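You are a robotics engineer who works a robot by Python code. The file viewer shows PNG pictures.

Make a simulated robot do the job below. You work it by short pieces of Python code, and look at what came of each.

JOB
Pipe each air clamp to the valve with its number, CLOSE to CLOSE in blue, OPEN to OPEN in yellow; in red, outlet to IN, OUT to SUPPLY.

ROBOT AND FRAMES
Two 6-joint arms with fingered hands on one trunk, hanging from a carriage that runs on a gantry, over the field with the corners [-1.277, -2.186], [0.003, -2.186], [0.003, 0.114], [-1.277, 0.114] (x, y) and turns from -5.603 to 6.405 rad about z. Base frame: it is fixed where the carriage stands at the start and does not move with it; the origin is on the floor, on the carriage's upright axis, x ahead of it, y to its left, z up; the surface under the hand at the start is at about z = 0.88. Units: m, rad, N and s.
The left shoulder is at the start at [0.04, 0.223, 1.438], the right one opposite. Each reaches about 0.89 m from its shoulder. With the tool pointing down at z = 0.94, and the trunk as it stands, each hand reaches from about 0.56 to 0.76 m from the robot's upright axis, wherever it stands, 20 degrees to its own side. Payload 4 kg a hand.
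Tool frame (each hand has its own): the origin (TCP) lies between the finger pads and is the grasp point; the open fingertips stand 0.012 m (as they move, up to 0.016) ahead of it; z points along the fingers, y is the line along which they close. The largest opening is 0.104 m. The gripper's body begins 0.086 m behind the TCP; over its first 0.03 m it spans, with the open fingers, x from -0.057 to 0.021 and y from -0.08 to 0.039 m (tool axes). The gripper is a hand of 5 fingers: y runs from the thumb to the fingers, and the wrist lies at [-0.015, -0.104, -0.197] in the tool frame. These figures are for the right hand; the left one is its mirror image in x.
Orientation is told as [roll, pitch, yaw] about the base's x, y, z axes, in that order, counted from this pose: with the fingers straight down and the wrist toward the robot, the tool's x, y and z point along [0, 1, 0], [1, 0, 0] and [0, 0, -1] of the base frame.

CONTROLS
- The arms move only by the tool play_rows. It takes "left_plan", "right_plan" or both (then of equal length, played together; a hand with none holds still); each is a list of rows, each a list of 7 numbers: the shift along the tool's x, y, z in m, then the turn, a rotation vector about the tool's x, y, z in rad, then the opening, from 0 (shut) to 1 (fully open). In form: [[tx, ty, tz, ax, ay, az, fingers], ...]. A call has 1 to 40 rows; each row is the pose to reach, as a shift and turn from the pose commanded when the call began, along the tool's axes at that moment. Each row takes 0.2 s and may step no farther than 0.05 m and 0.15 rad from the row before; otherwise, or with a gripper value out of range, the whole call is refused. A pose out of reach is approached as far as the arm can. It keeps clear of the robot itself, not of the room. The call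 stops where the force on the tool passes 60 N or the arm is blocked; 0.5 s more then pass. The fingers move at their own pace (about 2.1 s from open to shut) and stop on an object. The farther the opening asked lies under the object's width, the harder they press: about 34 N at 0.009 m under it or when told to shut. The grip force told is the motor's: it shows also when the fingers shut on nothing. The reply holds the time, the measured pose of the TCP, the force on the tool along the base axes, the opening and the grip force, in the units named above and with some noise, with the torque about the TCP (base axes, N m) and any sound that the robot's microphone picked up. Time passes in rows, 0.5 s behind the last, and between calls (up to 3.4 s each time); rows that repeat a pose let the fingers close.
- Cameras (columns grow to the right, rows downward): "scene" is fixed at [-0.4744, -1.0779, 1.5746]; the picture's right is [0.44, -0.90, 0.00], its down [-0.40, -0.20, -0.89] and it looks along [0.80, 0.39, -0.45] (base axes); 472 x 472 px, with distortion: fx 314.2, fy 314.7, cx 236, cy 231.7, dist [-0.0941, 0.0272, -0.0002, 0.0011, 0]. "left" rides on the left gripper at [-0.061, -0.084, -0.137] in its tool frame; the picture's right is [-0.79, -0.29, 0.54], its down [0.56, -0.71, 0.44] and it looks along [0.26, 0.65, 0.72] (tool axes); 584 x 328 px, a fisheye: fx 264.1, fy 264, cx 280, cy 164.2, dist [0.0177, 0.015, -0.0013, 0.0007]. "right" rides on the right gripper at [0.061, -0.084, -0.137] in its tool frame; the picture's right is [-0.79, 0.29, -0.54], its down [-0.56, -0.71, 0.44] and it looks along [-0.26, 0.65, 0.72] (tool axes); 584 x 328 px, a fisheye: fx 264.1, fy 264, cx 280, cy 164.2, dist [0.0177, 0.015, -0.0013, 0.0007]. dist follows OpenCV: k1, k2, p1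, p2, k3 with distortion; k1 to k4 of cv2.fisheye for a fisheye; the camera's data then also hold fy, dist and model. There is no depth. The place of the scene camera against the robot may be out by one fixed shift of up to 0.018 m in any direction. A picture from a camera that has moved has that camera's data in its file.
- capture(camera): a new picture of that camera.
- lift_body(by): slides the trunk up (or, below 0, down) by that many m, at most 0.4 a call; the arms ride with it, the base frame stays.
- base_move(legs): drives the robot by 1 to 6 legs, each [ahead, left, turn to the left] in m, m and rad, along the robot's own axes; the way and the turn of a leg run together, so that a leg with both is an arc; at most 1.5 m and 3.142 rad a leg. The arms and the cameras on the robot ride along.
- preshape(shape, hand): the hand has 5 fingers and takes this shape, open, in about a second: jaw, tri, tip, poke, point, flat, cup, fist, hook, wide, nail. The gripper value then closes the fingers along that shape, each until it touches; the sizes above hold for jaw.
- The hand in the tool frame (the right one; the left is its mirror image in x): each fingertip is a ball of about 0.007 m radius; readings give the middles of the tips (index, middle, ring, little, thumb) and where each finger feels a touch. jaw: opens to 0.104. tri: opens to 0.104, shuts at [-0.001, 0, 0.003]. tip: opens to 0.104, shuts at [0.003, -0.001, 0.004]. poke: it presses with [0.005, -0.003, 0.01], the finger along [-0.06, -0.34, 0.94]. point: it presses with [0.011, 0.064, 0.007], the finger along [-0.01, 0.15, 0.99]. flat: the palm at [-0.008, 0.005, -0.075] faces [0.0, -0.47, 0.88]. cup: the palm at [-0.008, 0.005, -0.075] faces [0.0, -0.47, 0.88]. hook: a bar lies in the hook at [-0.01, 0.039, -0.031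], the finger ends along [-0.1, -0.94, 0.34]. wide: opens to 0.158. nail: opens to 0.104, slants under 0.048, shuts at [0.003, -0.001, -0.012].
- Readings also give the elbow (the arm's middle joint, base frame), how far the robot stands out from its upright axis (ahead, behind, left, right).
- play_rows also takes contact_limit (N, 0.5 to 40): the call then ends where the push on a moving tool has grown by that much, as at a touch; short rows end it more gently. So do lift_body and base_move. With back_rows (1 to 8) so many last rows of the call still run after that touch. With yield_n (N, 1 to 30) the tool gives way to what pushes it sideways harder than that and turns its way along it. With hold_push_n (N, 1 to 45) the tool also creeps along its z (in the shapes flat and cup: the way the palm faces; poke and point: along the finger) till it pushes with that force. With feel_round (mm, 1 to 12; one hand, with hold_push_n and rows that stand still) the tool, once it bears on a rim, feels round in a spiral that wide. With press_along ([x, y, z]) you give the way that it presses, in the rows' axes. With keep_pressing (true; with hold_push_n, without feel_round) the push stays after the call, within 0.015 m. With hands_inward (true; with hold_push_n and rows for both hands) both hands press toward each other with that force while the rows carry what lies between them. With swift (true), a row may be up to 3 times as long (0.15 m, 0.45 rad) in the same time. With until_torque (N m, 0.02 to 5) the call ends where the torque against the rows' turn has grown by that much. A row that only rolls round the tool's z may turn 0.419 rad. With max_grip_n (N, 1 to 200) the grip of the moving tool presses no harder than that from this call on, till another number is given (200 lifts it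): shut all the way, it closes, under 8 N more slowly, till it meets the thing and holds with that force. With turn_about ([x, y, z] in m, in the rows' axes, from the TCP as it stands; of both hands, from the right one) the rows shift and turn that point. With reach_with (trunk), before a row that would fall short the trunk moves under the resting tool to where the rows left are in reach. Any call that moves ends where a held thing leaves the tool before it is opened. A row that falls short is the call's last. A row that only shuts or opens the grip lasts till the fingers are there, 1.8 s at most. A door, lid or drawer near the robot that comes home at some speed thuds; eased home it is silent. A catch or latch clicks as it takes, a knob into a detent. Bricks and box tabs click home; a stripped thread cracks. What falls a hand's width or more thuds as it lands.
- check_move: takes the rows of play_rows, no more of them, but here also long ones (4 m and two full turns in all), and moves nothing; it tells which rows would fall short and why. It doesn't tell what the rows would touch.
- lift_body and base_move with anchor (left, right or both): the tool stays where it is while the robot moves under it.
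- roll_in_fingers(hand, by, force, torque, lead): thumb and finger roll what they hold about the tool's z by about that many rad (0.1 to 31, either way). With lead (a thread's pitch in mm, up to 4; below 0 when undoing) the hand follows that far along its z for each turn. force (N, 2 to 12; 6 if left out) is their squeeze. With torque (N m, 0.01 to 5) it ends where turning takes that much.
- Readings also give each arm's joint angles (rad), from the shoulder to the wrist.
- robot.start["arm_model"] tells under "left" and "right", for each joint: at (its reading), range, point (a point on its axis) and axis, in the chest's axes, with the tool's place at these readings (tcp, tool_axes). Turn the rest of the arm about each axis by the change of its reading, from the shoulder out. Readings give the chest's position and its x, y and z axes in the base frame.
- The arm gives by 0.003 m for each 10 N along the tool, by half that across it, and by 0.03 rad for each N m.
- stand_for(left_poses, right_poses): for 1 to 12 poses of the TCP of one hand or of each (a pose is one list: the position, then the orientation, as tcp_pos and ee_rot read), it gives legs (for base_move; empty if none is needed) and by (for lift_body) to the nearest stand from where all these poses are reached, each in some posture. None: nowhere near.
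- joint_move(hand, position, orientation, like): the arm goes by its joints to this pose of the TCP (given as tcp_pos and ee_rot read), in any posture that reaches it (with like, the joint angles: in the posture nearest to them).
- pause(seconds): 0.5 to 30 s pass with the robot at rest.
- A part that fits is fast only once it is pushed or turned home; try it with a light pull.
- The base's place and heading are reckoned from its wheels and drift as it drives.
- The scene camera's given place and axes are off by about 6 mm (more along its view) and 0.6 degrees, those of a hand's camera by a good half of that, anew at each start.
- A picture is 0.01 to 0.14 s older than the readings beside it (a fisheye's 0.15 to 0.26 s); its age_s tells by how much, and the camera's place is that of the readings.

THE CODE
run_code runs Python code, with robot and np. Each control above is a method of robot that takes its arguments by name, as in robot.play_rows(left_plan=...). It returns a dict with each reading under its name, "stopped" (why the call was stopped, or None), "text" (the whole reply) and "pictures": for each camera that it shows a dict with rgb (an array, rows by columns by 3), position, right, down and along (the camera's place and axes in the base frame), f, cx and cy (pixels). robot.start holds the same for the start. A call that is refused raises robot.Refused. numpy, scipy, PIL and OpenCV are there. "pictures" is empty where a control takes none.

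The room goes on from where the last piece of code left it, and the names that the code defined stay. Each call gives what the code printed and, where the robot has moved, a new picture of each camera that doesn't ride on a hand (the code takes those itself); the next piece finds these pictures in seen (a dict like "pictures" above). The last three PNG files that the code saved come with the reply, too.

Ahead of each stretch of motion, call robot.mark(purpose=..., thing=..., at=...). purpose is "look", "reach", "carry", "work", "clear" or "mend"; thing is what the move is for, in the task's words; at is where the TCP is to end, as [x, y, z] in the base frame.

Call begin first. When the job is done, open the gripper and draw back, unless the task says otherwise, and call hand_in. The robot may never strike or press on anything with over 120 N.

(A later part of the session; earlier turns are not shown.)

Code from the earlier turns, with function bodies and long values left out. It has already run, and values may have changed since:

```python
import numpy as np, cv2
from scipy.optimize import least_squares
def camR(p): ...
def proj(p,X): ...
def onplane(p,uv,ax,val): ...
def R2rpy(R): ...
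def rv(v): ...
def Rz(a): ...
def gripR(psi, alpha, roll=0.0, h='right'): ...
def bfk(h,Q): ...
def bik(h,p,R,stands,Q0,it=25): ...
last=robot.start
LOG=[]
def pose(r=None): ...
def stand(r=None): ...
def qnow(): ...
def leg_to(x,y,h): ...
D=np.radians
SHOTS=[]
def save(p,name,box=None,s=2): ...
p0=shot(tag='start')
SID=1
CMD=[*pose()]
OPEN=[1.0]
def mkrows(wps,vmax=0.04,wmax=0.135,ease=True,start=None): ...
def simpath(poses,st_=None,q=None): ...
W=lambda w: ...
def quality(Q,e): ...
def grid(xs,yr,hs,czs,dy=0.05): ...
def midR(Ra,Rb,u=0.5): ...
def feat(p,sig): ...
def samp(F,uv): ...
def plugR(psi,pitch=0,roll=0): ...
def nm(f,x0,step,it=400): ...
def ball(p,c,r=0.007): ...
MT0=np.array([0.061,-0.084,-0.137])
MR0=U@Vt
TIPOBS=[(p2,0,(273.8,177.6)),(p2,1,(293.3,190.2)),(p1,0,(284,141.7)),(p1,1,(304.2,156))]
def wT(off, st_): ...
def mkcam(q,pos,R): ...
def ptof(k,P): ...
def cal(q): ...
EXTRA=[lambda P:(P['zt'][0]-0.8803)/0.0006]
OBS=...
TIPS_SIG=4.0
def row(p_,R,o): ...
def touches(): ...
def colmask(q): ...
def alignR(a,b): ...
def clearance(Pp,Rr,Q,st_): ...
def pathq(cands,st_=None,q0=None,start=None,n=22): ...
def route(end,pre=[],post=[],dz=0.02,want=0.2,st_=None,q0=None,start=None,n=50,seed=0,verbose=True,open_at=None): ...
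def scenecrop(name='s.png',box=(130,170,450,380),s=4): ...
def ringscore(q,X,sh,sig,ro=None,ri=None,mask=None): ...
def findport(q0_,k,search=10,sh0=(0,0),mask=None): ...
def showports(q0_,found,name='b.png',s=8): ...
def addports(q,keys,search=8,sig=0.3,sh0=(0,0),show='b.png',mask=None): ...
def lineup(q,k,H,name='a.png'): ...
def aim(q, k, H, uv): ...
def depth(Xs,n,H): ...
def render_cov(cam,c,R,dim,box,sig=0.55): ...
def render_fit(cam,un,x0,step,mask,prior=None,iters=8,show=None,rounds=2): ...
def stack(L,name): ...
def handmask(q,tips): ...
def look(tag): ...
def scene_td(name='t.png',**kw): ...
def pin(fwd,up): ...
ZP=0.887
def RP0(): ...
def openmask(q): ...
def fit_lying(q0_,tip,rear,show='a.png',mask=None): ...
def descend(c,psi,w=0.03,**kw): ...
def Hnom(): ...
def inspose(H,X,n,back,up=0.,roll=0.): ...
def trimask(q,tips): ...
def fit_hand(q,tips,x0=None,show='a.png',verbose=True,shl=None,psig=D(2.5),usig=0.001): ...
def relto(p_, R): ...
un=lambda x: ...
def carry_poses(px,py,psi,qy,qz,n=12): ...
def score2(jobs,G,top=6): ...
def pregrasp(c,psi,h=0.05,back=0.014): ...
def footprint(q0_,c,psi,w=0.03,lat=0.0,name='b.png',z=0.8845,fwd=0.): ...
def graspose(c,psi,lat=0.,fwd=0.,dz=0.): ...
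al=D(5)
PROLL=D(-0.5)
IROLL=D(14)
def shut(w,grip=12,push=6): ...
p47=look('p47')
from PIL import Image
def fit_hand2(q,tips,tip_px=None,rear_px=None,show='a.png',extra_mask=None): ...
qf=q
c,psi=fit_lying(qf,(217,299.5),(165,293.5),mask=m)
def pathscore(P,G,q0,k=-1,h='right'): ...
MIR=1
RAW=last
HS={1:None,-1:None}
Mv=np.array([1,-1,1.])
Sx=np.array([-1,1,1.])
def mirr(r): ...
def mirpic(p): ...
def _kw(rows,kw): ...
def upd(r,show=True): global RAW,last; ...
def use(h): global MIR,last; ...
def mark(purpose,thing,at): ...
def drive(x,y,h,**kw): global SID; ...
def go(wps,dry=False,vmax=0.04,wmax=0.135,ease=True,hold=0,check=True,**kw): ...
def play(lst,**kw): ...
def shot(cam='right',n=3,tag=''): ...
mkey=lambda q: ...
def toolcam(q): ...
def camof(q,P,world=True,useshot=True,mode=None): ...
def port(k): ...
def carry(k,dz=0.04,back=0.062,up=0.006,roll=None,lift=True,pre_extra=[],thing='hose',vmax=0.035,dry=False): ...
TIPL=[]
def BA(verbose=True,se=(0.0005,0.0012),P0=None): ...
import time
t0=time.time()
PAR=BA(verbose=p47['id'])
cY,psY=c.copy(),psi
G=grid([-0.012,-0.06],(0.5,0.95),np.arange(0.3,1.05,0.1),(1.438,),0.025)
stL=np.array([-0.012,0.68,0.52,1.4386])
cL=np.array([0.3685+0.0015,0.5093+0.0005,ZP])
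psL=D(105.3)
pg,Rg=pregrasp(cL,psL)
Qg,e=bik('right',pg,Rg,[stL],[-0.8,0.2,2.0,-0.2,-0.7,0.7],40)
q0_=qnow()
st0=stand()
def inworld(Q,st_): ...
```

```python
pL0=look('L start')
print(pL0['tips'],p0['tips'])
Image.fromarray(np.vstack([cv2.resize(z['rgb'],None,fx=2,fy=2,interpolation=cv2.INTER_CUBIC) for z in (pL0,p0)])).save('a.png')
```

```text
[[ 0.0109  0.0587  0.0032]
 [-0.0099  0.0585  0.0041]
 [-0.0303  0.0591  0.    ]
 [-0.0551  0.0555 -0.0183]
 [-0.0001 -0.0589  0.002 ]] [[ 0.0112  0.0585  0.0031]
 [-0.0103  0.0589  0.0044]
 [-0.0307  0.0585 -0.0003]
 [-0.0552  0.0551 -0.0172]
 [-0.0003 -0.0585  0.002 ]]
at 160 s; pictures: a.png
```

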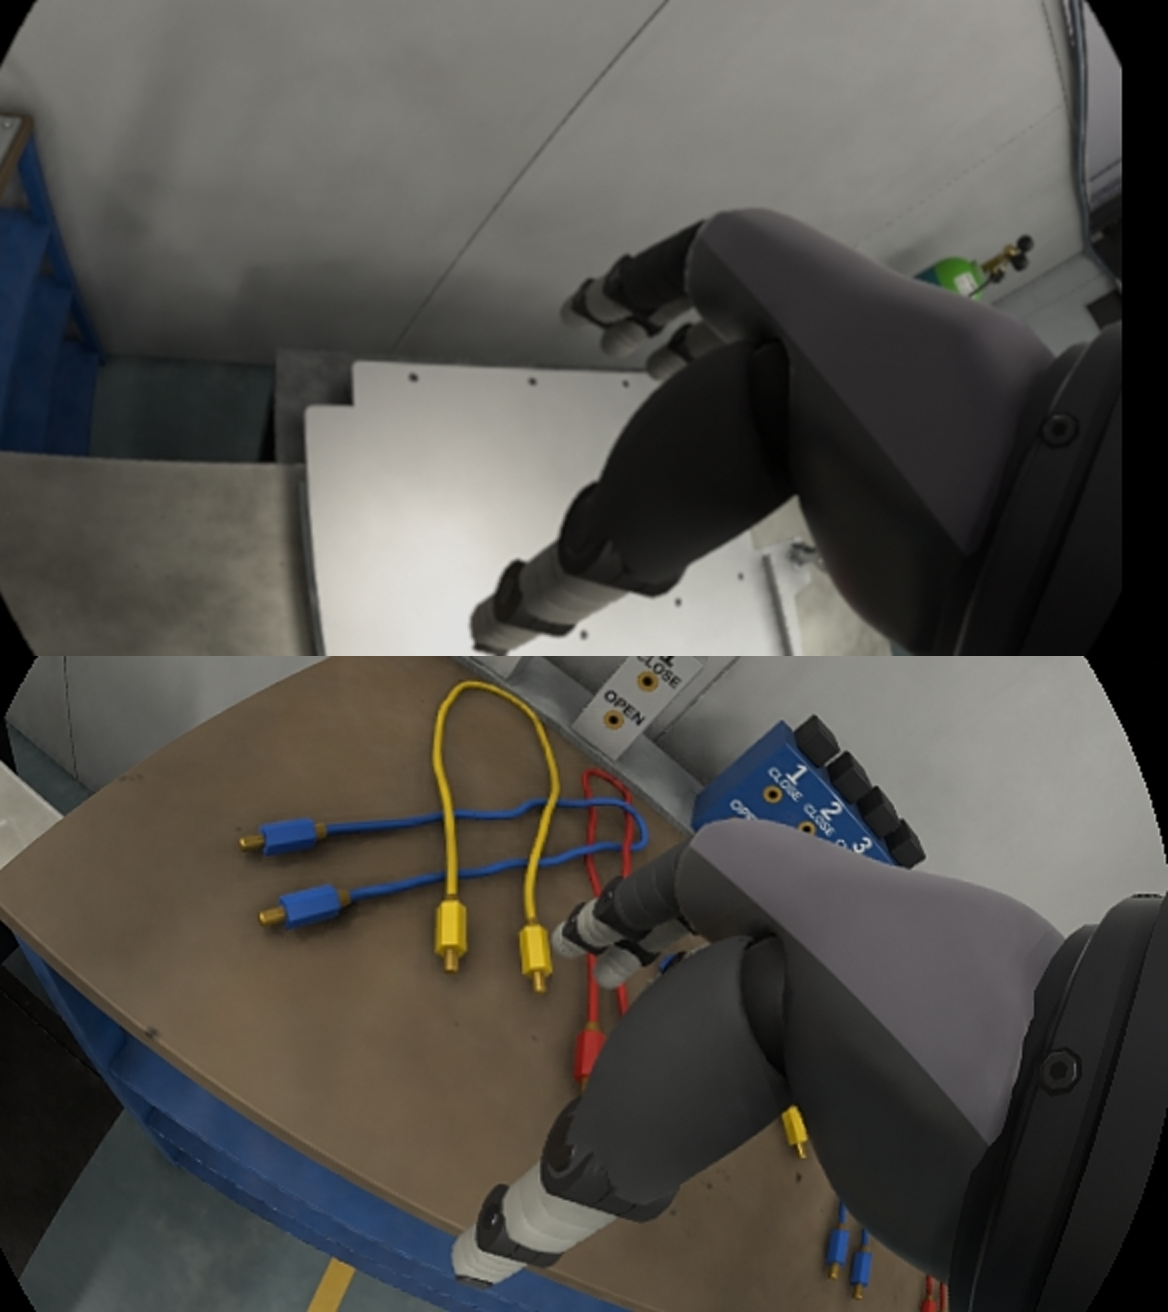

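```python
def legs_to(pts):
    s=stand()[:3].copy(); out=[]
    for x,y,h in pts:
        th=h-s[2]; d=Rz(s[2])[:2,:2].T@np.array([x-s[0],y-s[1]])
        M=np.eye(2) if abs(th)<1e-6 else np.array([[np.sin(th),-(1-np.cos(th))],[1-np.cos(th),np.sin(th)]])/th
        v=np.linalg.solve(M,d); out.append([float(v[0]),float(v[1]*MIR),float(th*MIR)]); s=np.array([x,y,h])
    return out
def drive2(pts,**kw):
    global SID
    r=upd(robot.base_move(legs=legs_to(pts),**kw)); SID+=1; CMD[:]=pose(); print('stand',stand()); return r
def restand(p_,R,sa,sb):
    Rr=Rz(sb[2]-sa[2]); return Rr@(p_-[sa[0],sa[1],0])+[sb[0],sb[1],0],Rr@R
pm,Rm=np.array([0.55,0.56,1.14]),gripR(D(105),al,PROLL)
pm0,Rm0=restand(pm,Rm,stL,stand()); print(pm0)
rows,poses=mkrows([(pm0,Rm0,W(0.03))]); o=simpath(poses); print('elbow z',inworld(o[:,3:],stand())[2][:,2,2].min())
mark('mend','yellow hose, second plug',pg)
upd(robot.preshape(shape='tri',hand='left')); OPEN[0]=1.0
go([(pm0,Rm0,W(0.03))],vmax=0.045)
drive2([(-0.022,0.52,-0.033),(-0.012,0.68,0.52)])
pL1=look('L mid'); save(pL1,'a.png',None,2)
```

```text
[ 0.1349 -0.1954  1.14  ]
rows 9 max err 0.0018 min margin 0.00 max dq 0.17 end q [-0.16  0.9   2.37  0.51 -1.42  0.88]
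elbow z 1.2113957414082592
L t 160.5 stop None | tcp [ 0.2502 -0.3187  1.3675] rpy [-0.0, -0.002, -0.581] F [-0.5, 0.7, -0.2] T [0.01, -0.01, 0.05] w 0.1039 g 0.0
rows 9 max err 0.0018 min margin 0.00 max dq 0.17 end q [-0.16  0.9   2.37  0.51 -1.42  0.88]
L t 162.8 stop None | tcp [ 0.1369 -0.1952  1.1399] rpy [0.085, -0.009, -0.844] F [-0.4, 1.2, 0.6] T [-0.0, 0.04, -0.04] w 0.0326 g 5.9
L t 166.5 stop None | tcp [0.5486 0.5622 1.139 ] rpy [0.089, -0.009, 0.261] F [0.7, 0.9, -0.7] T [0.03, 0.0, 0.01] w 0.03 g 0.0
stand [-0.0135  0.6804  0.521   1.4381]
at 167 s; pictures: scene, a.png
```

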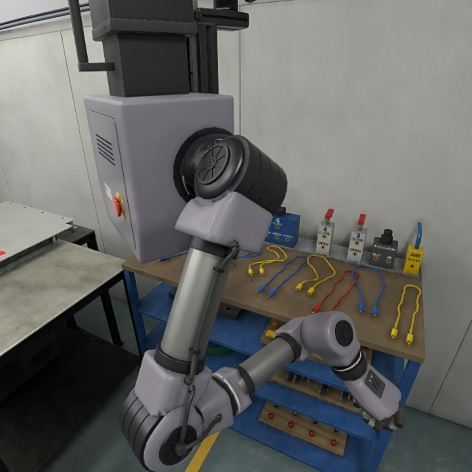

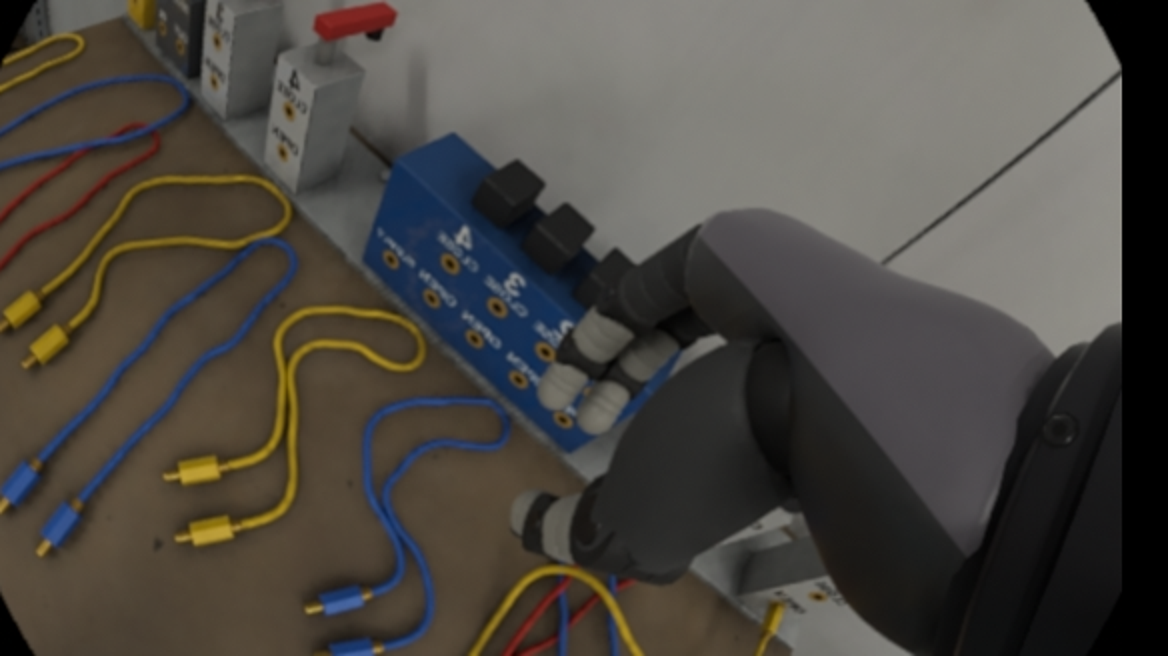

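```python
pL1=look('L mid2')
print(pL1['tips'][[0,1,4]],qf['tips'][[0,1,4]])
def lap(a): 
    g=cv2.GaussianBlur(a.astype(np.float32).mean(2),(0,0),0.8); return g
A=cv2.resize(qf['rgb'][150:300,235:385],None,fx=5,fy=5,interpolation=cv2.INTER_CUBIC); B_=cv2.resize(pL1['rgb'][150:300,235:385],None,fx=5,fy=5,interpolation=cv2.INTER_CUBIC)
for im,q in ((A,qf),(B_,pL1)):
    im[:]=np.clip(im.astype(np.float32)*1.8,0,255)
    for i in (0,1,4):
        for u in (ball(toolcam(q),q['tips'][i])-[235,150]+0.5)*5-0.5: cv2.circle(im,(int(u[0]),int(u[1])),1,(0,255,0),-1)
Image.fromarray(np.hstack([A,B_])).save('a.png')
for k in ['SUP','v4O','v4C','v3O','v3C','v2O','v2C','v1O','c4O','c4C','c3O','c3C','c2C']: print(k,np.round(proj(cal(pL1),port(k)[0]),1))
save(pL1,'b.png',None,2)
```

```text
[[ 0.0072  0.0223  0.0037]
 [-0.0106  0.0216  0.0037]
 [-0.0003 -0.023   0.0029]] [[ 0.0069  0.0225  0.0031]
 [-0.01    0.0214  0.0048]
 [-0.0001 -0.0233  0.003 ]]
SUP [194.6 125.5]
v4O [214.9 145.1]
v4C [224.2 127.4]
v3O [236.2 165.4]
v3C [247.7 149.4]
v2O [258.2 185.9]
v2C [271.7 171.9]
v1O [280.3 206.3]
c4O [141.   72.2]
c4C [144.3  51.3]
c3O [107.   37.2]
c3C [108.6  16.7]
c2C [408.6 296.7]
at 167 s; pictures: a.png, b.png
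```

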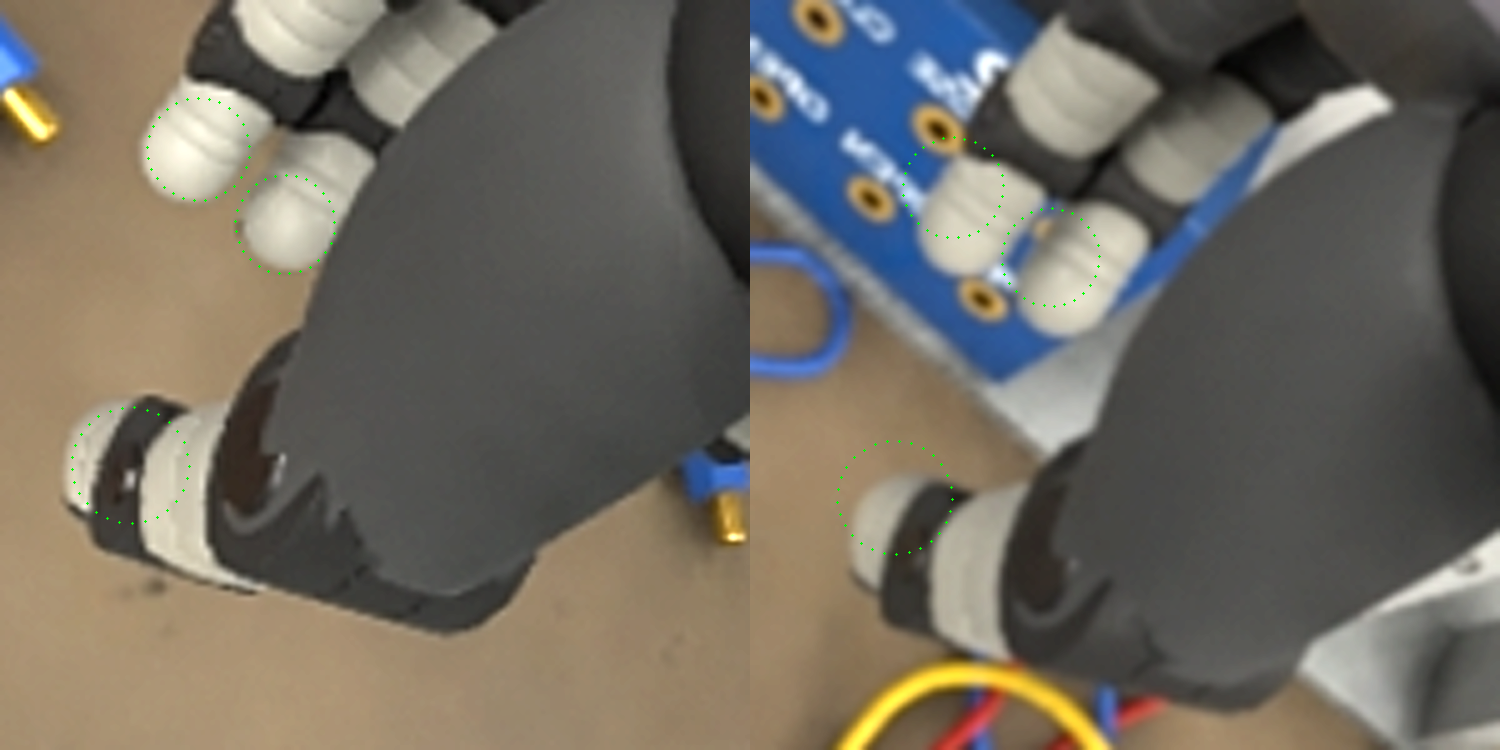

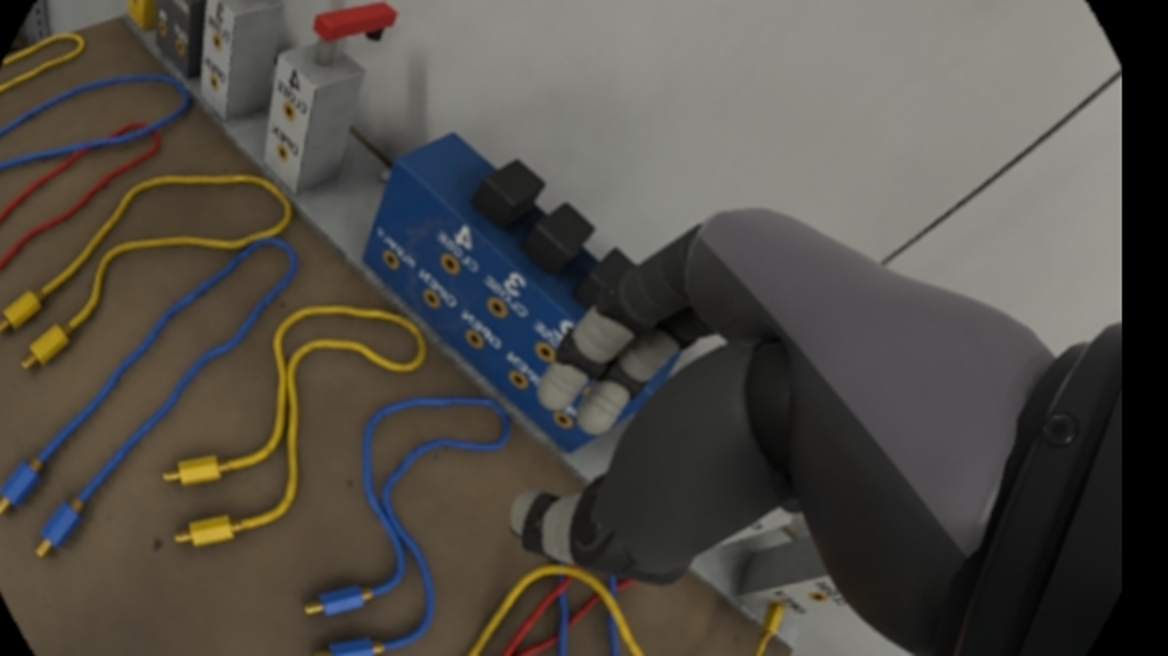

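```python
def match(qR,qL,uv,d0,rad=11,blur=0.7):
    A=cv2.GaussianBlur(qR['rgb'].astype(np.float32),(0,0),blur); B_=qL['rgb'].astype(np.float32)
    yy,xx=np.mgrid[-rad:rad+1,-rad:rad+1]; k=xx**2+yy**2<=rad**2; P_=np.c_[xx[k],yy[k]]+np.array(uv,float)
    a=samp(A,P_); sat=lambda a:(a.max(1)-a.min(1))/(a.max(1)+10); ok=sat(a)<0.17
    def f(d):
        b=samp(B_,P_+d); w=ok*(sat(b)<0.2); x=a.mean(1)[ok]; y=b.mean(1)[ok]; return -np.corrcoef(x,y)[0,1]
    best=min((f(np.array(d0)+[i,j]),i,j) for i in range(-4,5) for j in range(-4,5)); d,s=nm(f,np.array(d0)+best[1:],[0.4,0.4],100); return d,s
TIPL.clear()
for qR,qL,off in ((qf,pL1,{0:(4,-7),1:(5,-9),4:(7,3)}),(p0,pL0,{0:(9,-5),1:(4,-4),4:(9,-7)})):
    for i in (0,1,4):
        uv=proj(toolcam(qR),qR['tips'][i])+off[i]; d,s=match(qR,qL,uv,(5,15) if i<4 else (8,16)); print(i,np.round(uv,1),np.round(d,2),round(s,3))
        XR=qR['tips'][i].copy(); XL=XR+[0,(0.0004 if i<4 else -0.0004)*(qR is qf),0]
        TIPL.append((XR,XL,d,0.6))
addports(pL1,['SUP','v4O','v4C','v3O','v3C','v2O','c4O','c4C','c3O','c3C'],search=3,sh0=(0.8,4),sig=0.35)
PAR=BA(verbose=pL1['id'])
cm,cl=toolcam(qf),toolcam(pL1)
for XR,XL,d,s in TIPL: print(np.round(proj(cl,XL)-proj(cm,XR)-d,2))
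```

```text
0 [278.4 172.5] [ 5.87 15.82] 0.988
1 [296.7 185.5] [ 5.98 14.6 ] 0.959
4 [267.7 245.7] [ 8.39 16.07] 0.983
0 [293.2 136.5] [ 4.3  15.19] 0.792
1 [308.6 153.6] [ 5.77 15.35] 0.945
4 [250.  290.1] [ 8.32 13.51] 0.837
   SUP [194.9 129.5] shift [0.3 3.9] score 12.5
   v4O [215.2 149. ] shift [0.3 3.9] score 12.4
   v4C [224.5 131.6] shift [0.3 4.1] score 13.2
   v3O [236.7 169.2] shift [0.5 3.8] score 12.9
   v3C [248.  153.5] shift [0.3 4.1] score 12.7
   v2O [258.7 189.5] shift [0.5 3.6] score 13.3
   c4O [140.7  75.8] shift [-0.3  3.6] score 8.2
   c4C [144.2  55.3] shift [-0.1  4.1] score 9.1
   c3O [106.6  40.8] shift [-0.4  3.6] score 6.5
   c3C [108.1  20.4] shift [-0.5  3.7] score 6.8
53 right L mid2 rms 0.07 e [ 0.   0.   0.   0.  -0.1 -0. ] []
cost 35.8
m [-4.  -0.5  3.3  5.8 -2.1  3.6] +- [0.8 0.8 1.2 1.4 1.4 2.9]
mL [ 5.2  2.1 -2.  -2.2  3.6 -4.1] +- [1.  1.1 1.6 4.9 3.5 4.6]
x [714.7  -1.8] +- [1.9 4.2]
z [925.5 975.5] +- [1.1 1.1]
s3 [ 3.4 -2.1  7.2] +- [2.5 4.5 7. ]
[ 0.46 -0.2 ]
[-0.3   0.14]
[-1.18 -0.16]
[1.08 0.35]
[-0.99 -0.55]
[0.63 0.29]
at 167 s; pictures: b.png
```

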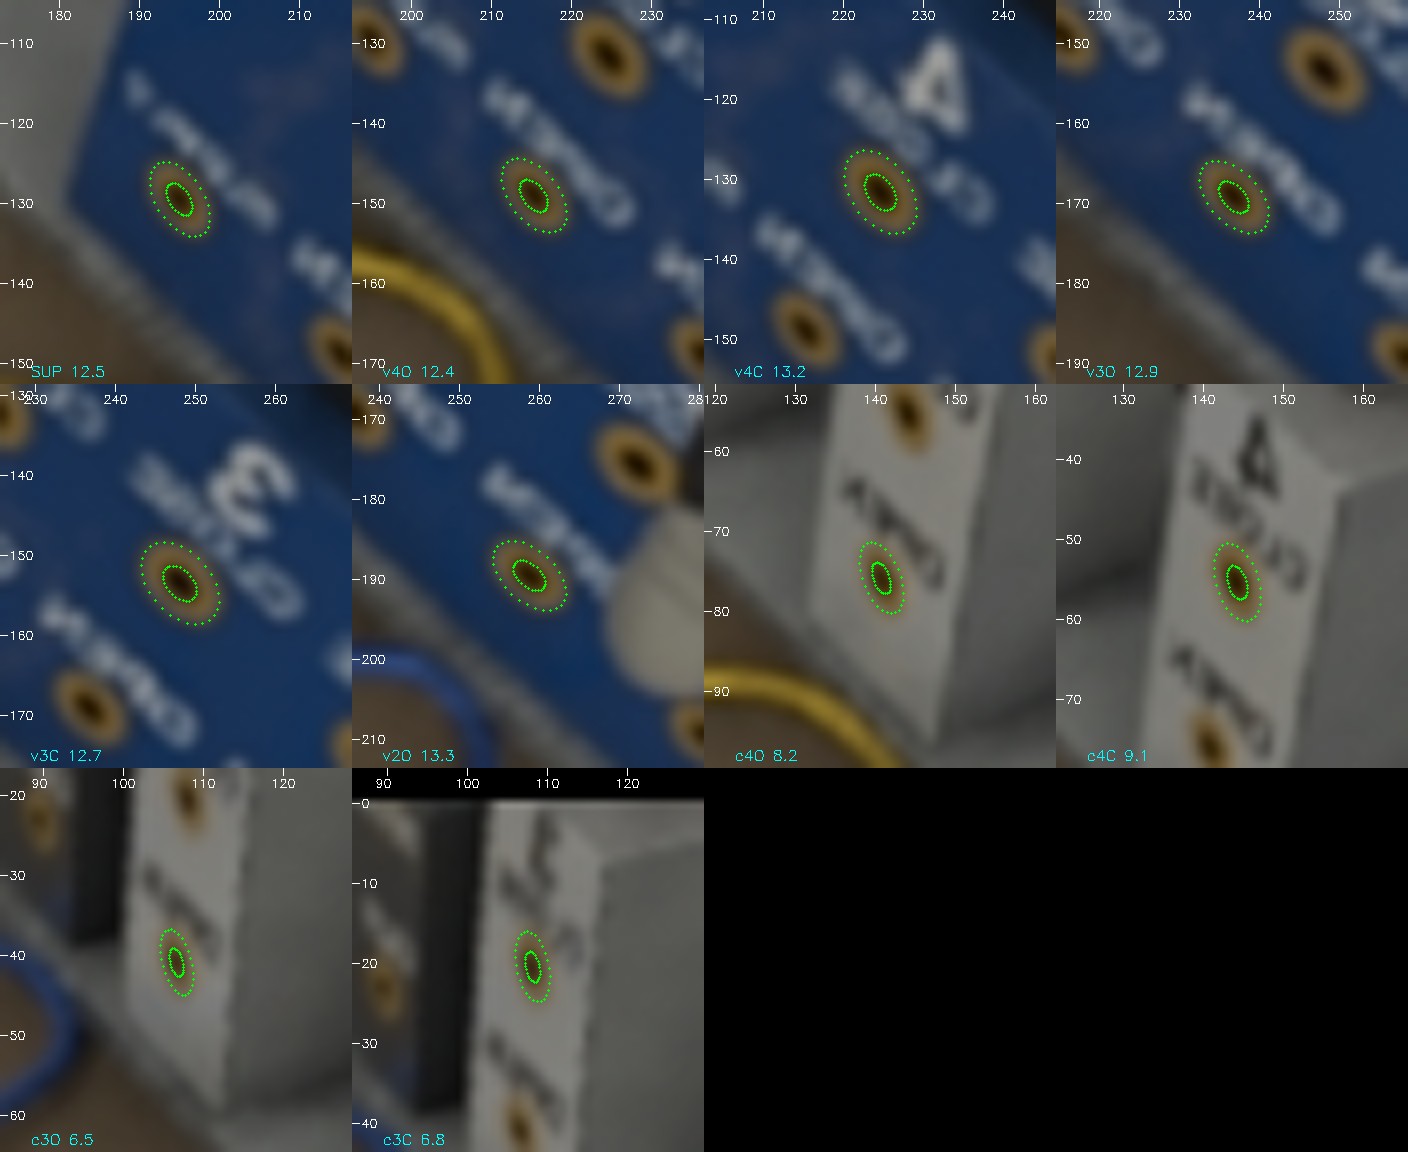

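```python
def camshift(q): 
    X=np.array([0,-0.0134,0.0031]); return proj(toolcam(q),X)-proj(toolcam(qf),X)
def trimask(q,tips):
    m=np.ones((328,584),np.float32); tc=toolcam(q); u=proj(tc,tips[4]); sh=u-proj(tc,np.array([0,-0.0134,0.0031]))+camshift(q)
    P=np.array([(252,222),(258,217.5),(268,213),(276,213),(284,214),(288,208),(296,204),(330,150),(400,150),(400,300),(252,300)])+sh*[[1,1]]
    cv2.fillPoly(m,[np.round(P).astype(np.int32)],0); return m
def openmask(q):
    m=np.ones((328,584),np.float32)
    cv2.fillPoly(m,[np.round(np.array([(345,85),(297,118),(262,172),(264,188),(282,190),(283,201),(296,204),(291,217),(278,231),(256,230),(245,243),(248,260),(262,271),(330,281),(345,270),(400,240),(420,280),(475,328),(584,328),(584,100),(370,78)])+camshift(q)).astype(np.int32)],0); return m
def toreck(X):
    # world point -> present reckoned (mirrored) frame
    s=max(s for s in range(SID+1) if 's%d'%s in PAR); Rw,t=wT(PAR['s%d'%s]*[1,MIR,MIR],stand()); return Rw.T@(np.array(X)*[1,MIR,1]-t)
Rw,t=wT(PAR['s2'],qf['stand']); cW=Rw@cY+t; cL=toreck(cW); print(cW,cL)
pg,Rg=pregrasp(cL,psL)
go([(pg+[0.05,0.015,0.07],Rg,W(0.03)),(pg,Rg,W(0.03))],hold=2)
q=look('pre'); save(q,'r2.png')
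qc=cal(q); d=plugR(psL)[:,0]; print(proj(qc,cL+d*0.027),proj(qc,cL-d*0.014))
```

```text
[ 0.37   -0.5097  0.8868] [0.3678 0.5104 0.8868]
rows 9 max err 0.0032 min margin 0.09 max dq 0.25 end q [-0.86  0.47  2.23 -0.08 -0.75  0.78]
Traceback (most recent call last):
  File "code105", line 15, in <module>
    go([(pg+[0.05,0.015,0.07],Rg,W(0.03)),(pg,Rg,W(0.03))],hold=2)
    ~~^^^^^^^^^^^^^^^^^^^^^^^^^^^^^^^^^^^^^^^^^^^^^^^^^^^^^^^^^^^^
  File "code98", line 48, in go
    if not dry and o[:,0].max()>0.003: raise Exception('path out of reach in the model')
                                       ^^^^^^^^^^^^^^^^^^^^^^^^^^^^^^^^^^^^^^^^^^^^^^^^^
Exception: path out of reach in the model
at 167 s; pictures: none, as the robot has not moved
```

```python
go([(np.array([0.48,0.52,1.005]),Rg,W(0.03)),(pg,Rg,W(0.03))],hold=2)
q=look('pre'); save(q,'r2.png')
qc=cal(q); d=plugR(psL)[:,0]; print(proj(qc,cL+d*0.027),proj(qc,cL-d*0.014))
c,psi=fit_lying(q,proj(qc,cL+d*0.027),proj(qc,cL-d*0.014)); footprint(q,c,psi)
```

```text
rows 9 max err 0.0000 min margin 0.16 max dq 0.11 end q [-0.86  0.47  2.23 -0.08 -0.75  0.78]
L t 168.9 stop None | tcp [0.3723 0.4954 0.9419] rpy [0.09, -0.01, 0.268] F [0.2, 0.4, 0.2] T [0.02, -0.06, -0.01] w 0.0303 g 0.1
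    right_mean force : [0.1, -0.45, -0.07]
[203.7658 221.5616] [247.723  245.6949]
lying [0.37   0.5102] dz 0.1 psi,pitch,roll [107.2  -0.9  30.4] rms 7.2
at 169 s; pictures: scene, r2.png, a.png, b.png
```

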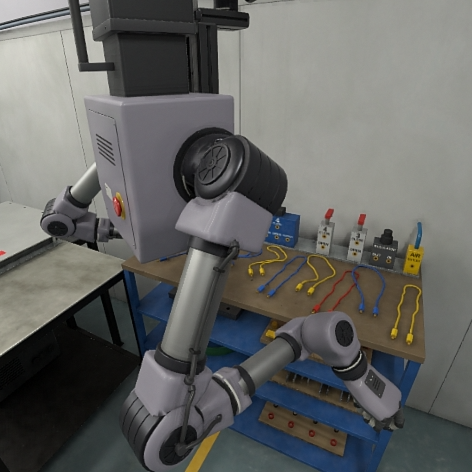

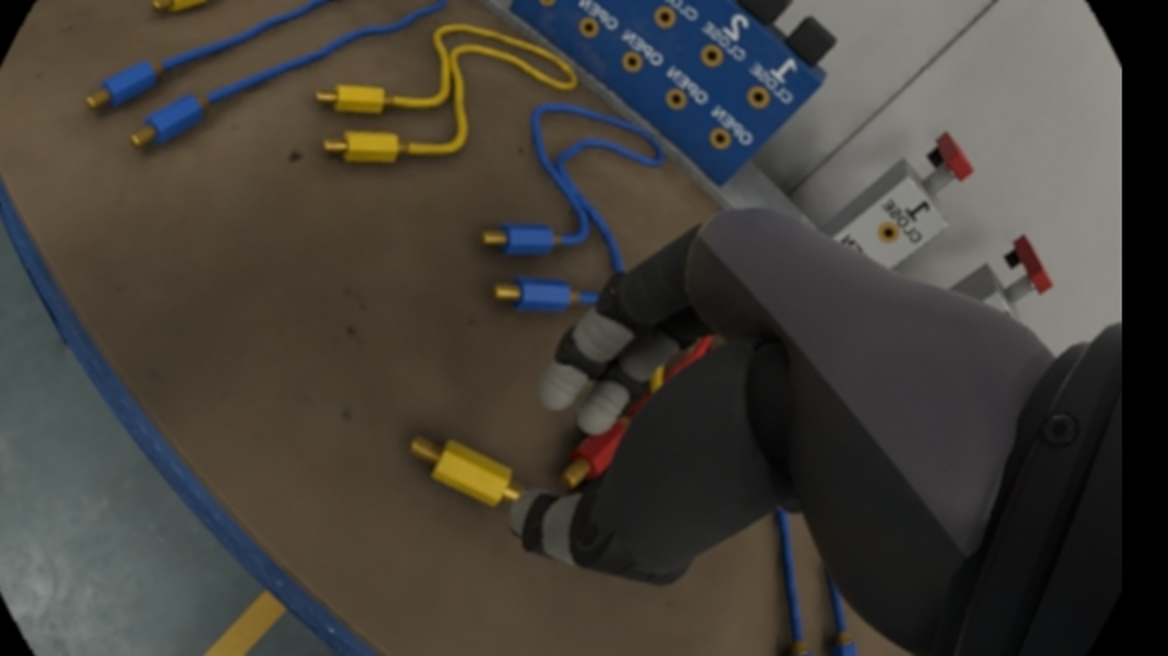

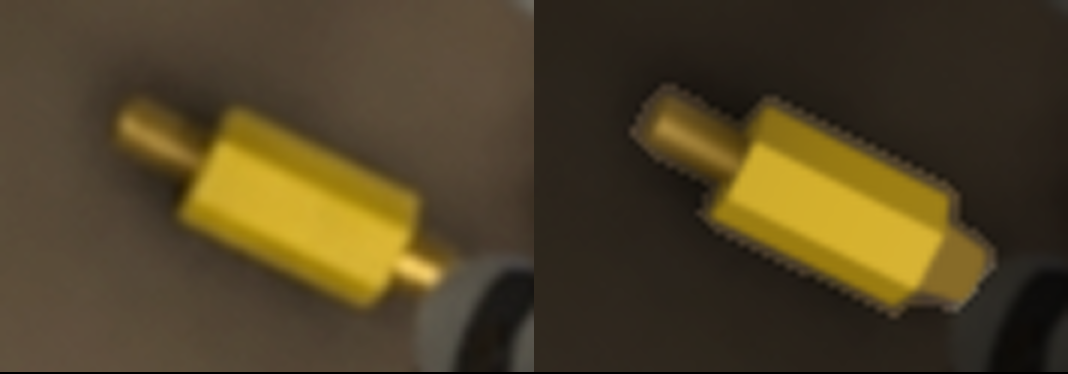

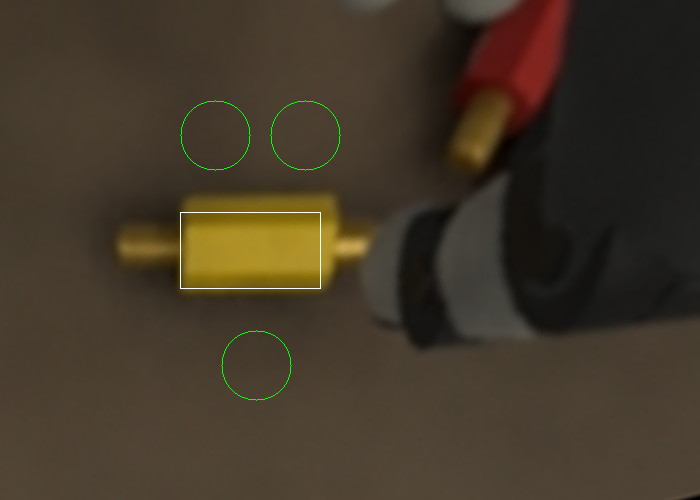

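```python
addports(q,['v4O','v3O','v3C','v2O','v2C','v1O','v1C','c1C'],search=3,sig=0.3,show=None)
PAR=BA(verbose=pL1['id'])
c,psi=fit_lying(q,(206,222),(249,245))
g,Rg=graspose(c,psi,dz=0.001)
mark('reach','yellow hose, second plug',g)
go([(g+[0,0,0.015],Rg,W(0.028)),(g,Rg,W(0.026))],vmax=0.025)
shut(0.026)
q=look('shut'); H=fit_hand(q,q['tips'])
```

```text
v4O [294.   13.4] shift [0.1 0.2] score 13.8
   v3O [315.5  30.6] shift [0.1 0.1] score 14.2
   v3C [332.    8.2] shift [0.1 0.2] score 14.6
   v2O [337.5  49.2] shift [-0.   0.1] score 14.1
   v2C [355.4  27.5] shift [-0.   0.1] score 14.7
   v1O [359.6  69. ] shift [-0.   0.1] score 14.3
   v1C [378.7  48.2] shift [-0.   0.1] score 14.7
   c1C [443.9 115.8] shift [-0.4 -0.5] score 9.6
53 right L mid2 rms 0.07 e [ 0.1  0.   0.  -0.1 -0.2  0.1] []
54 right pre rms 0.06 e [-0.1 -0.  -0.   0.1  0.1 -0.1] []
cost 36.5
m [-4.2 -0.3  3.4  5.9 -2.   3.4] +- [0.7 0.7 1.1 1.4 1.4 2.8]
mL [ 5.   2.1 -1.5 -4.1  3.  -4.9] +- [0.9 0.8 1.4 3.1 2.1 3.7]
x [714.3  -1.9] +- [1.8 4.2]
z [925.3 975.3] +- [1.1 1.1]
s3 [ 2.2 -2.9  8.8] +- [2.  3.7 6.1]
lying [0.3703 0.51  ] dz -0.1 psi,pitch,roll [107.2  -1.   30.2] rms 7.1
rows 4 max err 0.0000 min margin 0.30 max dq 0.10 end q [-0.77  0.31  2.09 -0.03 -0.68  0.56]
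L t 170.1 stop None | tcp [0.3714 0.5082 0.8935] rpy [0.087, -0.008, 0.302] F [0.0, -0.2, -0.9] T [-0.0, -0.02, 0.01] w 0.0244 g 0.0
L t 171.4 stop None | tcp [0.3732 0.5093 0.892 ] rpy [0.086, -0.014, 0.304] F [0.7, 0.2, 4.2] T [0.03, -0.11, -0.0] w 0.0137 g 9.2
    right_mean force : [0.87, -0.03, 4.51]
tips tool [ 0.0071  0.0133  0.0042  0.0002 -0.0171  0.0024] world [0.3837 0.5204 0.8886 0.3568 0.5046 0.8894]
  touch 0 [0.0064, 0.0074, 0.005] rel [-0.0007 -0.0059  0.0008] world [0.3783 0.518  0.8877]
  touch 1 [-0.0124, 0.0089, 0.0103] rel [-0.0027 -0.0035  0.0072] world [0.3853 0.5011 0.8808]
  touch 4 [-0.0006, -0.0105, 0.0045] rel [-0.0008  0.0066  0.0021] world [0.3633 0.506  0.8873]
in hand fwd,lat,up [0.1 1.7 0.3] yaw,pitch,roll [-2.  -2.8 32.6] rms 3.2 | fingers lat 2.1 yaw -3.0 | tip off [ 0.1  0.7 -1. ] [239.1 208. ]
at 172 s; pictures: scene, a.png
```

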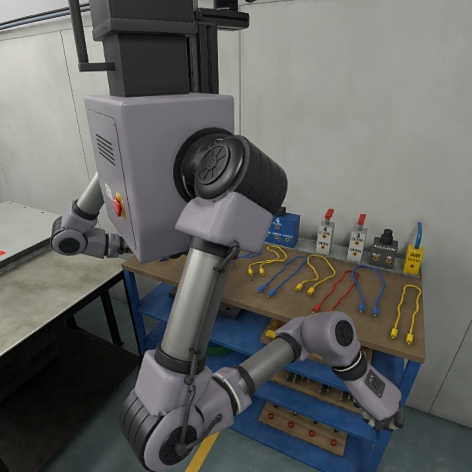

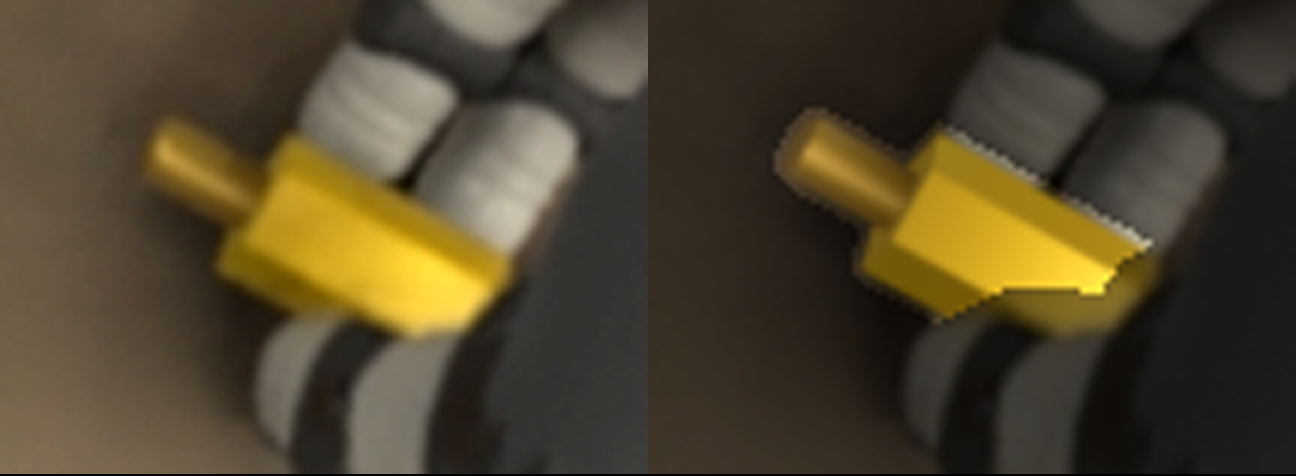

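```python
upd(robot.pause(seconds=0.5)); touches()
q=look('shut'); H=fit_hand(q,q['tips'])
for L in LOG:
    if 'right_touch' in L and L['right_shape']=='tri' and L['right_grip_force']>8 and L['right_tcp_pos'][2]<0.95 and 60<L['time']<160: print(L['time'],L['right_tcp_pos'],L['right_width'],L['right_grip_force'],np.array(L['right_fingertips'])[[0,1,4]].ravel().tolist())
```

```text
L t 172.0 stop None | tcp [0.3717 0.5092 0.8931] rpy [0.086, -0.011, 0.301] F [-1.1, 0.2, 4.4] T [0.03, 0.01, -0.04] w 0.0103 g 11.7
    right_mean force : [0.11, 0.2, 4.17]
tips tool [ 0.0069  0.0118  0.005  -0.0004 -0.0142  0.0029] world [0.3808 0.5197 0.8888 0.3582 0.5049 0.89  ]
  touch 0 [0.0063, 0.0082, 0.0056] rel [-0.0006 -0.0036  0.0006] world [0.3776 0.5181 0.8882]
  touch 1 [-0.0098, 0.0087, 0.004] rel [ 0.     -0.0041  0.0004] world [0.3829 0.5028 0.8884]
  touch 4 [-0.0, -0.0097, 0.0036] rel [0.0004 0.0045 0.0007] world [0.3624 0.5066 0.8894]
in hand fwd,lat,up [-0.2  0.4  0.3] yaw,pitch,roll [-0.7 -3.3 32.7] rms 3.4 | fingers lat 1.0 yaw 3.4 | tip off [-0.2  0.  -1.2] [239.8 207.6]
89.5 [0.5487, -0.1844, 0.892] 0.0103 20.3 [0.0065, 0.0123, 0.0042, -0.0104, 0.0133, 0.0023, -0.0003, -0.0124, 0.003]
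93.5 [0.6411, -0.2459, 0.9351] 0.0091 14.0 [0.0053, 0.0107, 0.0045, -0.0106, 0.0117, 0.0037, 0.0, -0.0134, 0.0031]
94.9 [0.6775, -0.2464, 0.9282] 0.0091 17.4 [0.0053, 0.0107, 0.0045, -0.0097, 0.0123, 0.0029, 0.0, -0.0134, 0.0031]
96.6 [0.6863, -0.2463, 0.9303] 0.0088 22.4 [0.0053, 0.0107, 0.0045, -0.0097, 0.0123, 0.0029, -0.0006, -0.0133, 0.0031]
98.7 [0.6935, -0.2469, 0.9281] 0.0069 34.1 [0.0053, 0.0107, 0.0045, -0.0097, 0.0123, 0.0029, -0.0012, -0.0118, 0.0034]
100.5 [0.6985, -0.2478, 0.9294] 0.0065 34.0 [0.0053, 0.0107, 0.0045, -0.01, 0.0132, 0.0036, -0.0051, -0.0108, 0.0015]
101.6 [0.6974, -0.2492, 0.9289] 0.0064 33.9 [0.0053, 0.0107, 0.0045, -0.01, 0.0132, 0.0036, -0.0041, -0.0097, 0.0014]
102.8 [0.6972, -0.2478, 0.9298] 0.0064 33.8 [0.0053, 0.0107, 0.0045, -0.01, 0.0132, 0.0036, -0.0041, -0.0097, 0.0014]
103.7 [0.6964, -0.2474, 0.9302] 0.0065 33.8 [0.0053, 0.0107, 0.0045, -0.01, 0.0132, 0.0036, -0.0041, -0.0097, 0.0014]
119.0 [0.4533, -0.4429, 0.8926] 0.0123 19.9 [0.0073, 0.0134, 0.0027, -0.0102, 0.0138, 0.0037, 0.0003, -0.0111, 0.0023]
130.4 [0.4803, -0.4892, 0.8908] 0.0139 12.4 [0.0072, 0.0137, 0.004, -0.0095, 0.0138, 0.0022, -0.0001, -0.0151, 0.0029]
132.1 [0.479, -0.4897, 0.9407] 0.0126 12.4 [0.0072, 0.0137, 0.004, -0.0095, 0.0138, 0.0022, 0.0003, -0.0124, 0.0036]
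138.3 [0.6227, -0.5852, 0.9362] 0.0127 12.0 [0.007, 0.0127, 0.0045, -0.0095, 0.0138, 0.0022, 0.0001, -0.0102, 0.002]
at 172 s; pictures: scene, a.png
```

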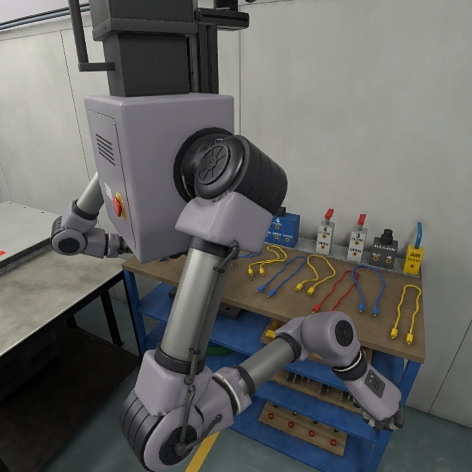

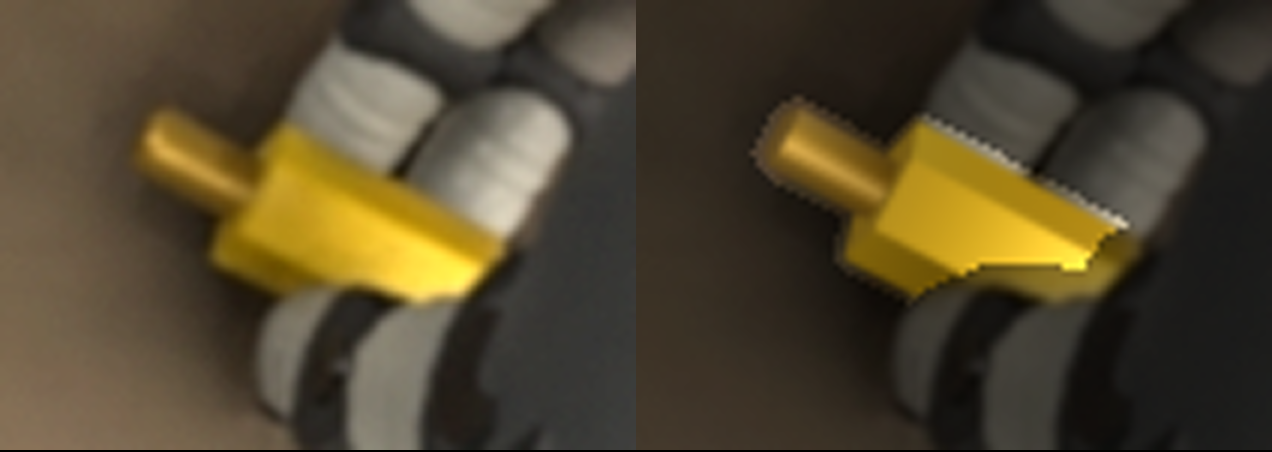

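```python
q=carry('v2O',dz=0.02,thing='yellow hose, second plug')
H=fit_hand(q,q['tips'])
```

```text
route [ 0.05  0.02 -0.11 -0.   -0.   -0.05] q min 0.24 len 0.30 rows 17 clear 0.031
rows 18 max err 0.0000 min margin 0.24 max dq 0.15 end q [ 0.38  0.12  1.27 -0.28 -1.76  2.03]
L t 176.3 stop None | tcp [0.6188 0.5813 0.9322] rpy [0.085, 0.244, -1.564] F [-0.4, 0.8, -0.6] T [0.04, -0.01, 0.01] w 0.0092 g 11.6
    right_mean force : [0.11, -0.18, -0.43]
tips tool [ 0.0069  0.0118  0.005  -0.0005 -0.0138  0.0035] world [0.6262 0.571  0.9251 0.6185 0.5955 0.9321]
  touch 0 [0.0049, 0.0072, 0.0058] rel [-0.002  -0.0046  0.0008] world [0.6242 0.5756 0.9253]
  touch 1 [-0.0106, 0.0078, 0.003] rel [-0.0009 -0.0038 -0.0002] world [0.6085 0.5746 0.9265]
  touch 4 [-0.0, -0.0095, 0.005] rel [0.0005 0.0043 0.0015] world [0.6192 0.5917 0.9297]
in hand fwd,lat,up [-0.2  0.8  0.4] yaw,pitch,roll [ 1.  -2.3 19.2] rms 3.3 | fingers lat 1.1 yaw -0.7 | tip off [-0.3  1.3 -0.7] [239.4 208.8]
at 176 s; pictures: scene, r2.png, a.png
```

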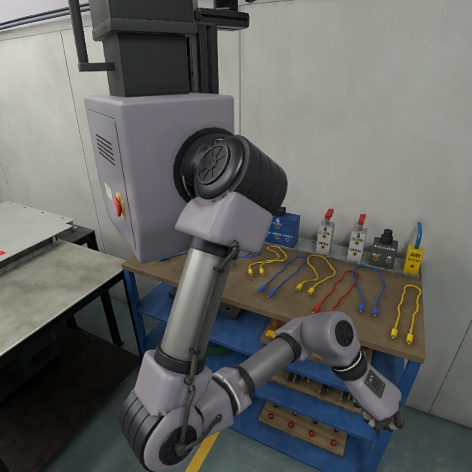

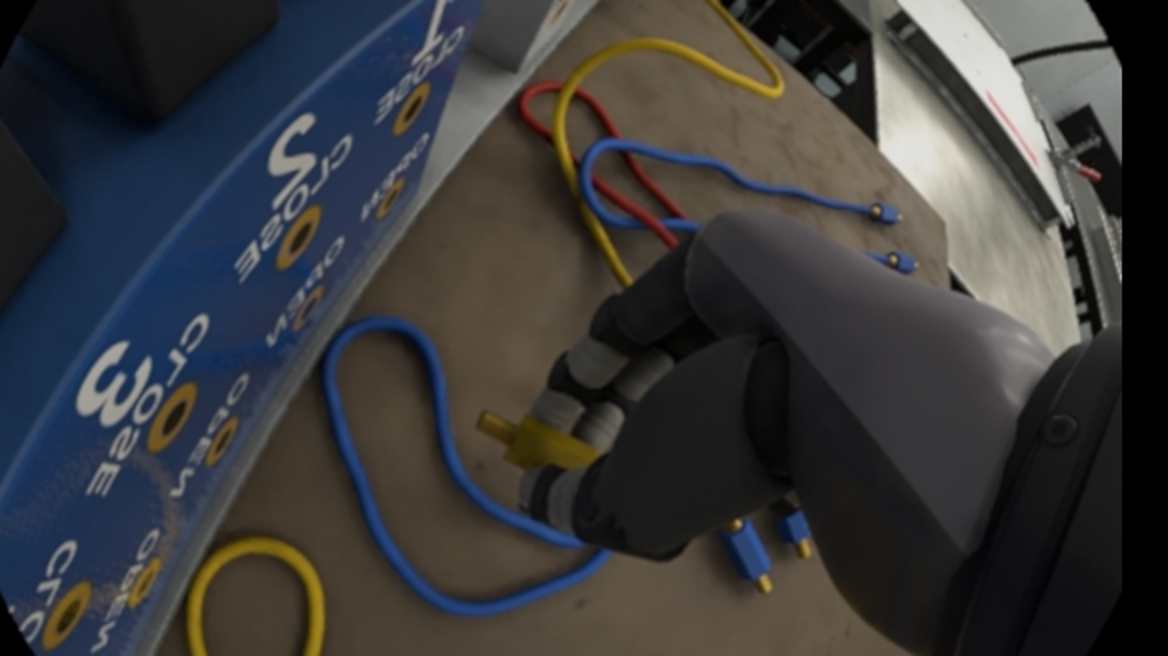

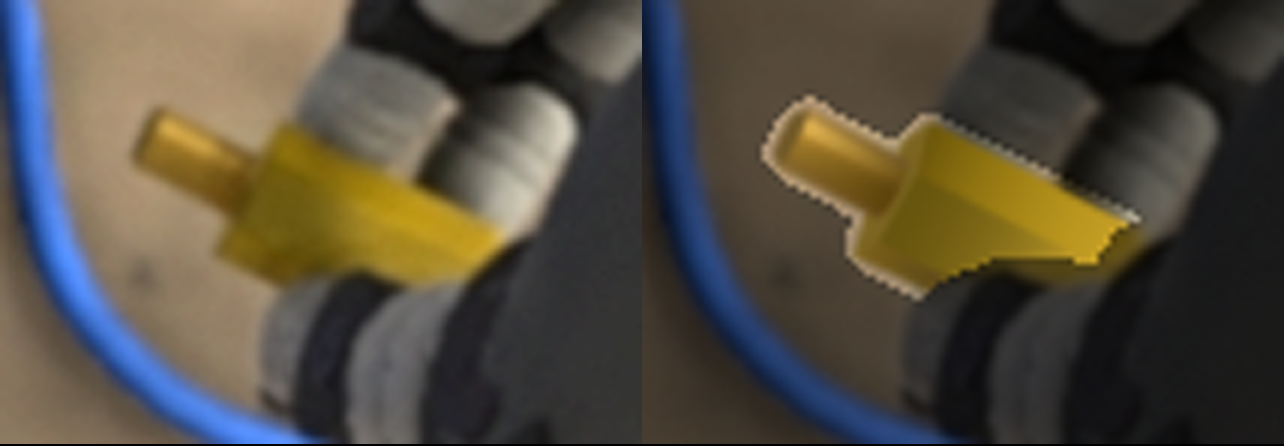

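```python
F=addports(q,['v1C','v1O','v2C','v2O','v3C','v3O','v4C','v4O'],search=5,sig=0.3)
PAR=BA(verbose=pL1['id'])
H=fit_hand(q,q['tips'],x0=H['x'])
Xs,n=aim(q,'v2O',H,F['v2O'][0]); print('aim',Xs,'map',port('v2O')[0])
```

```text
v1C [205.6  54.2] shift [ 0.6 -2.2] score 11.0
   v1O [194.8  99. ] shift [ 0.4 -2.4] score 7.3
   v2C [149.4 118.6] shift [ 1.  -2.9] score 11.4
   v2O [153.9 153.7] shift [ 0.7 -2.8] score 6.4
   v3C [ 86.3 208.4] shift [ 1.1 -3.6] score 12.0
   v3O [110.9 220.2] shift [ 0.8 -3.1] score 8.3
   v4C [ 33.5 307.6] shift [ 0.9 -3.1] score 10.4
   v4O [ 72.1 291.1] shift [ 0.5 -2.6] score 8.0
53 right L mid2 rms 0.08 e [ 0.1 -0.1  0.1 -0.4 -0.4  0.2] []
54 right pre rms 0.08 e [-0.  -0.1  0.1  0.5 -0.3 -0.3] []
57 right v2O rms 0.12 e [-0.1  0.2 -0.1  0.6  0.3 -0.3] []
cost 39.4
m [-4.7 -0.2  3.7  5.9 -1.6  3.4] +- [0.6 0.7 1.1 1.4 1.3 2.7]
mL [ 5.1  2.4 -1.4 -2.7  1.5 -2. ] +- [0.8 0.7 1.1 1.7 1.6 3.2]
x [713.6  -1.7] +- [1.7 4. ]
z [925.2 975. ] +- [1.1 1.1]
s3 [ 1.3 -3.9  8. ] +- [1.6 3.4 5.6]
in hand fwd,lat,up [-0.6  0.9  0.4] yaw,pitch,roll [ 1.1 -2.2 18.1] rms 3.3 | fingers lat 1.1 yaw -0.7 | tip off [-0.6  1.4 -0.6] [239.4 208.8]
aim [0.7131 0.5822 0.9253] map [0.7129 0.5827 0.9252]
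at 176 s; pictures: b.png, a.png
```

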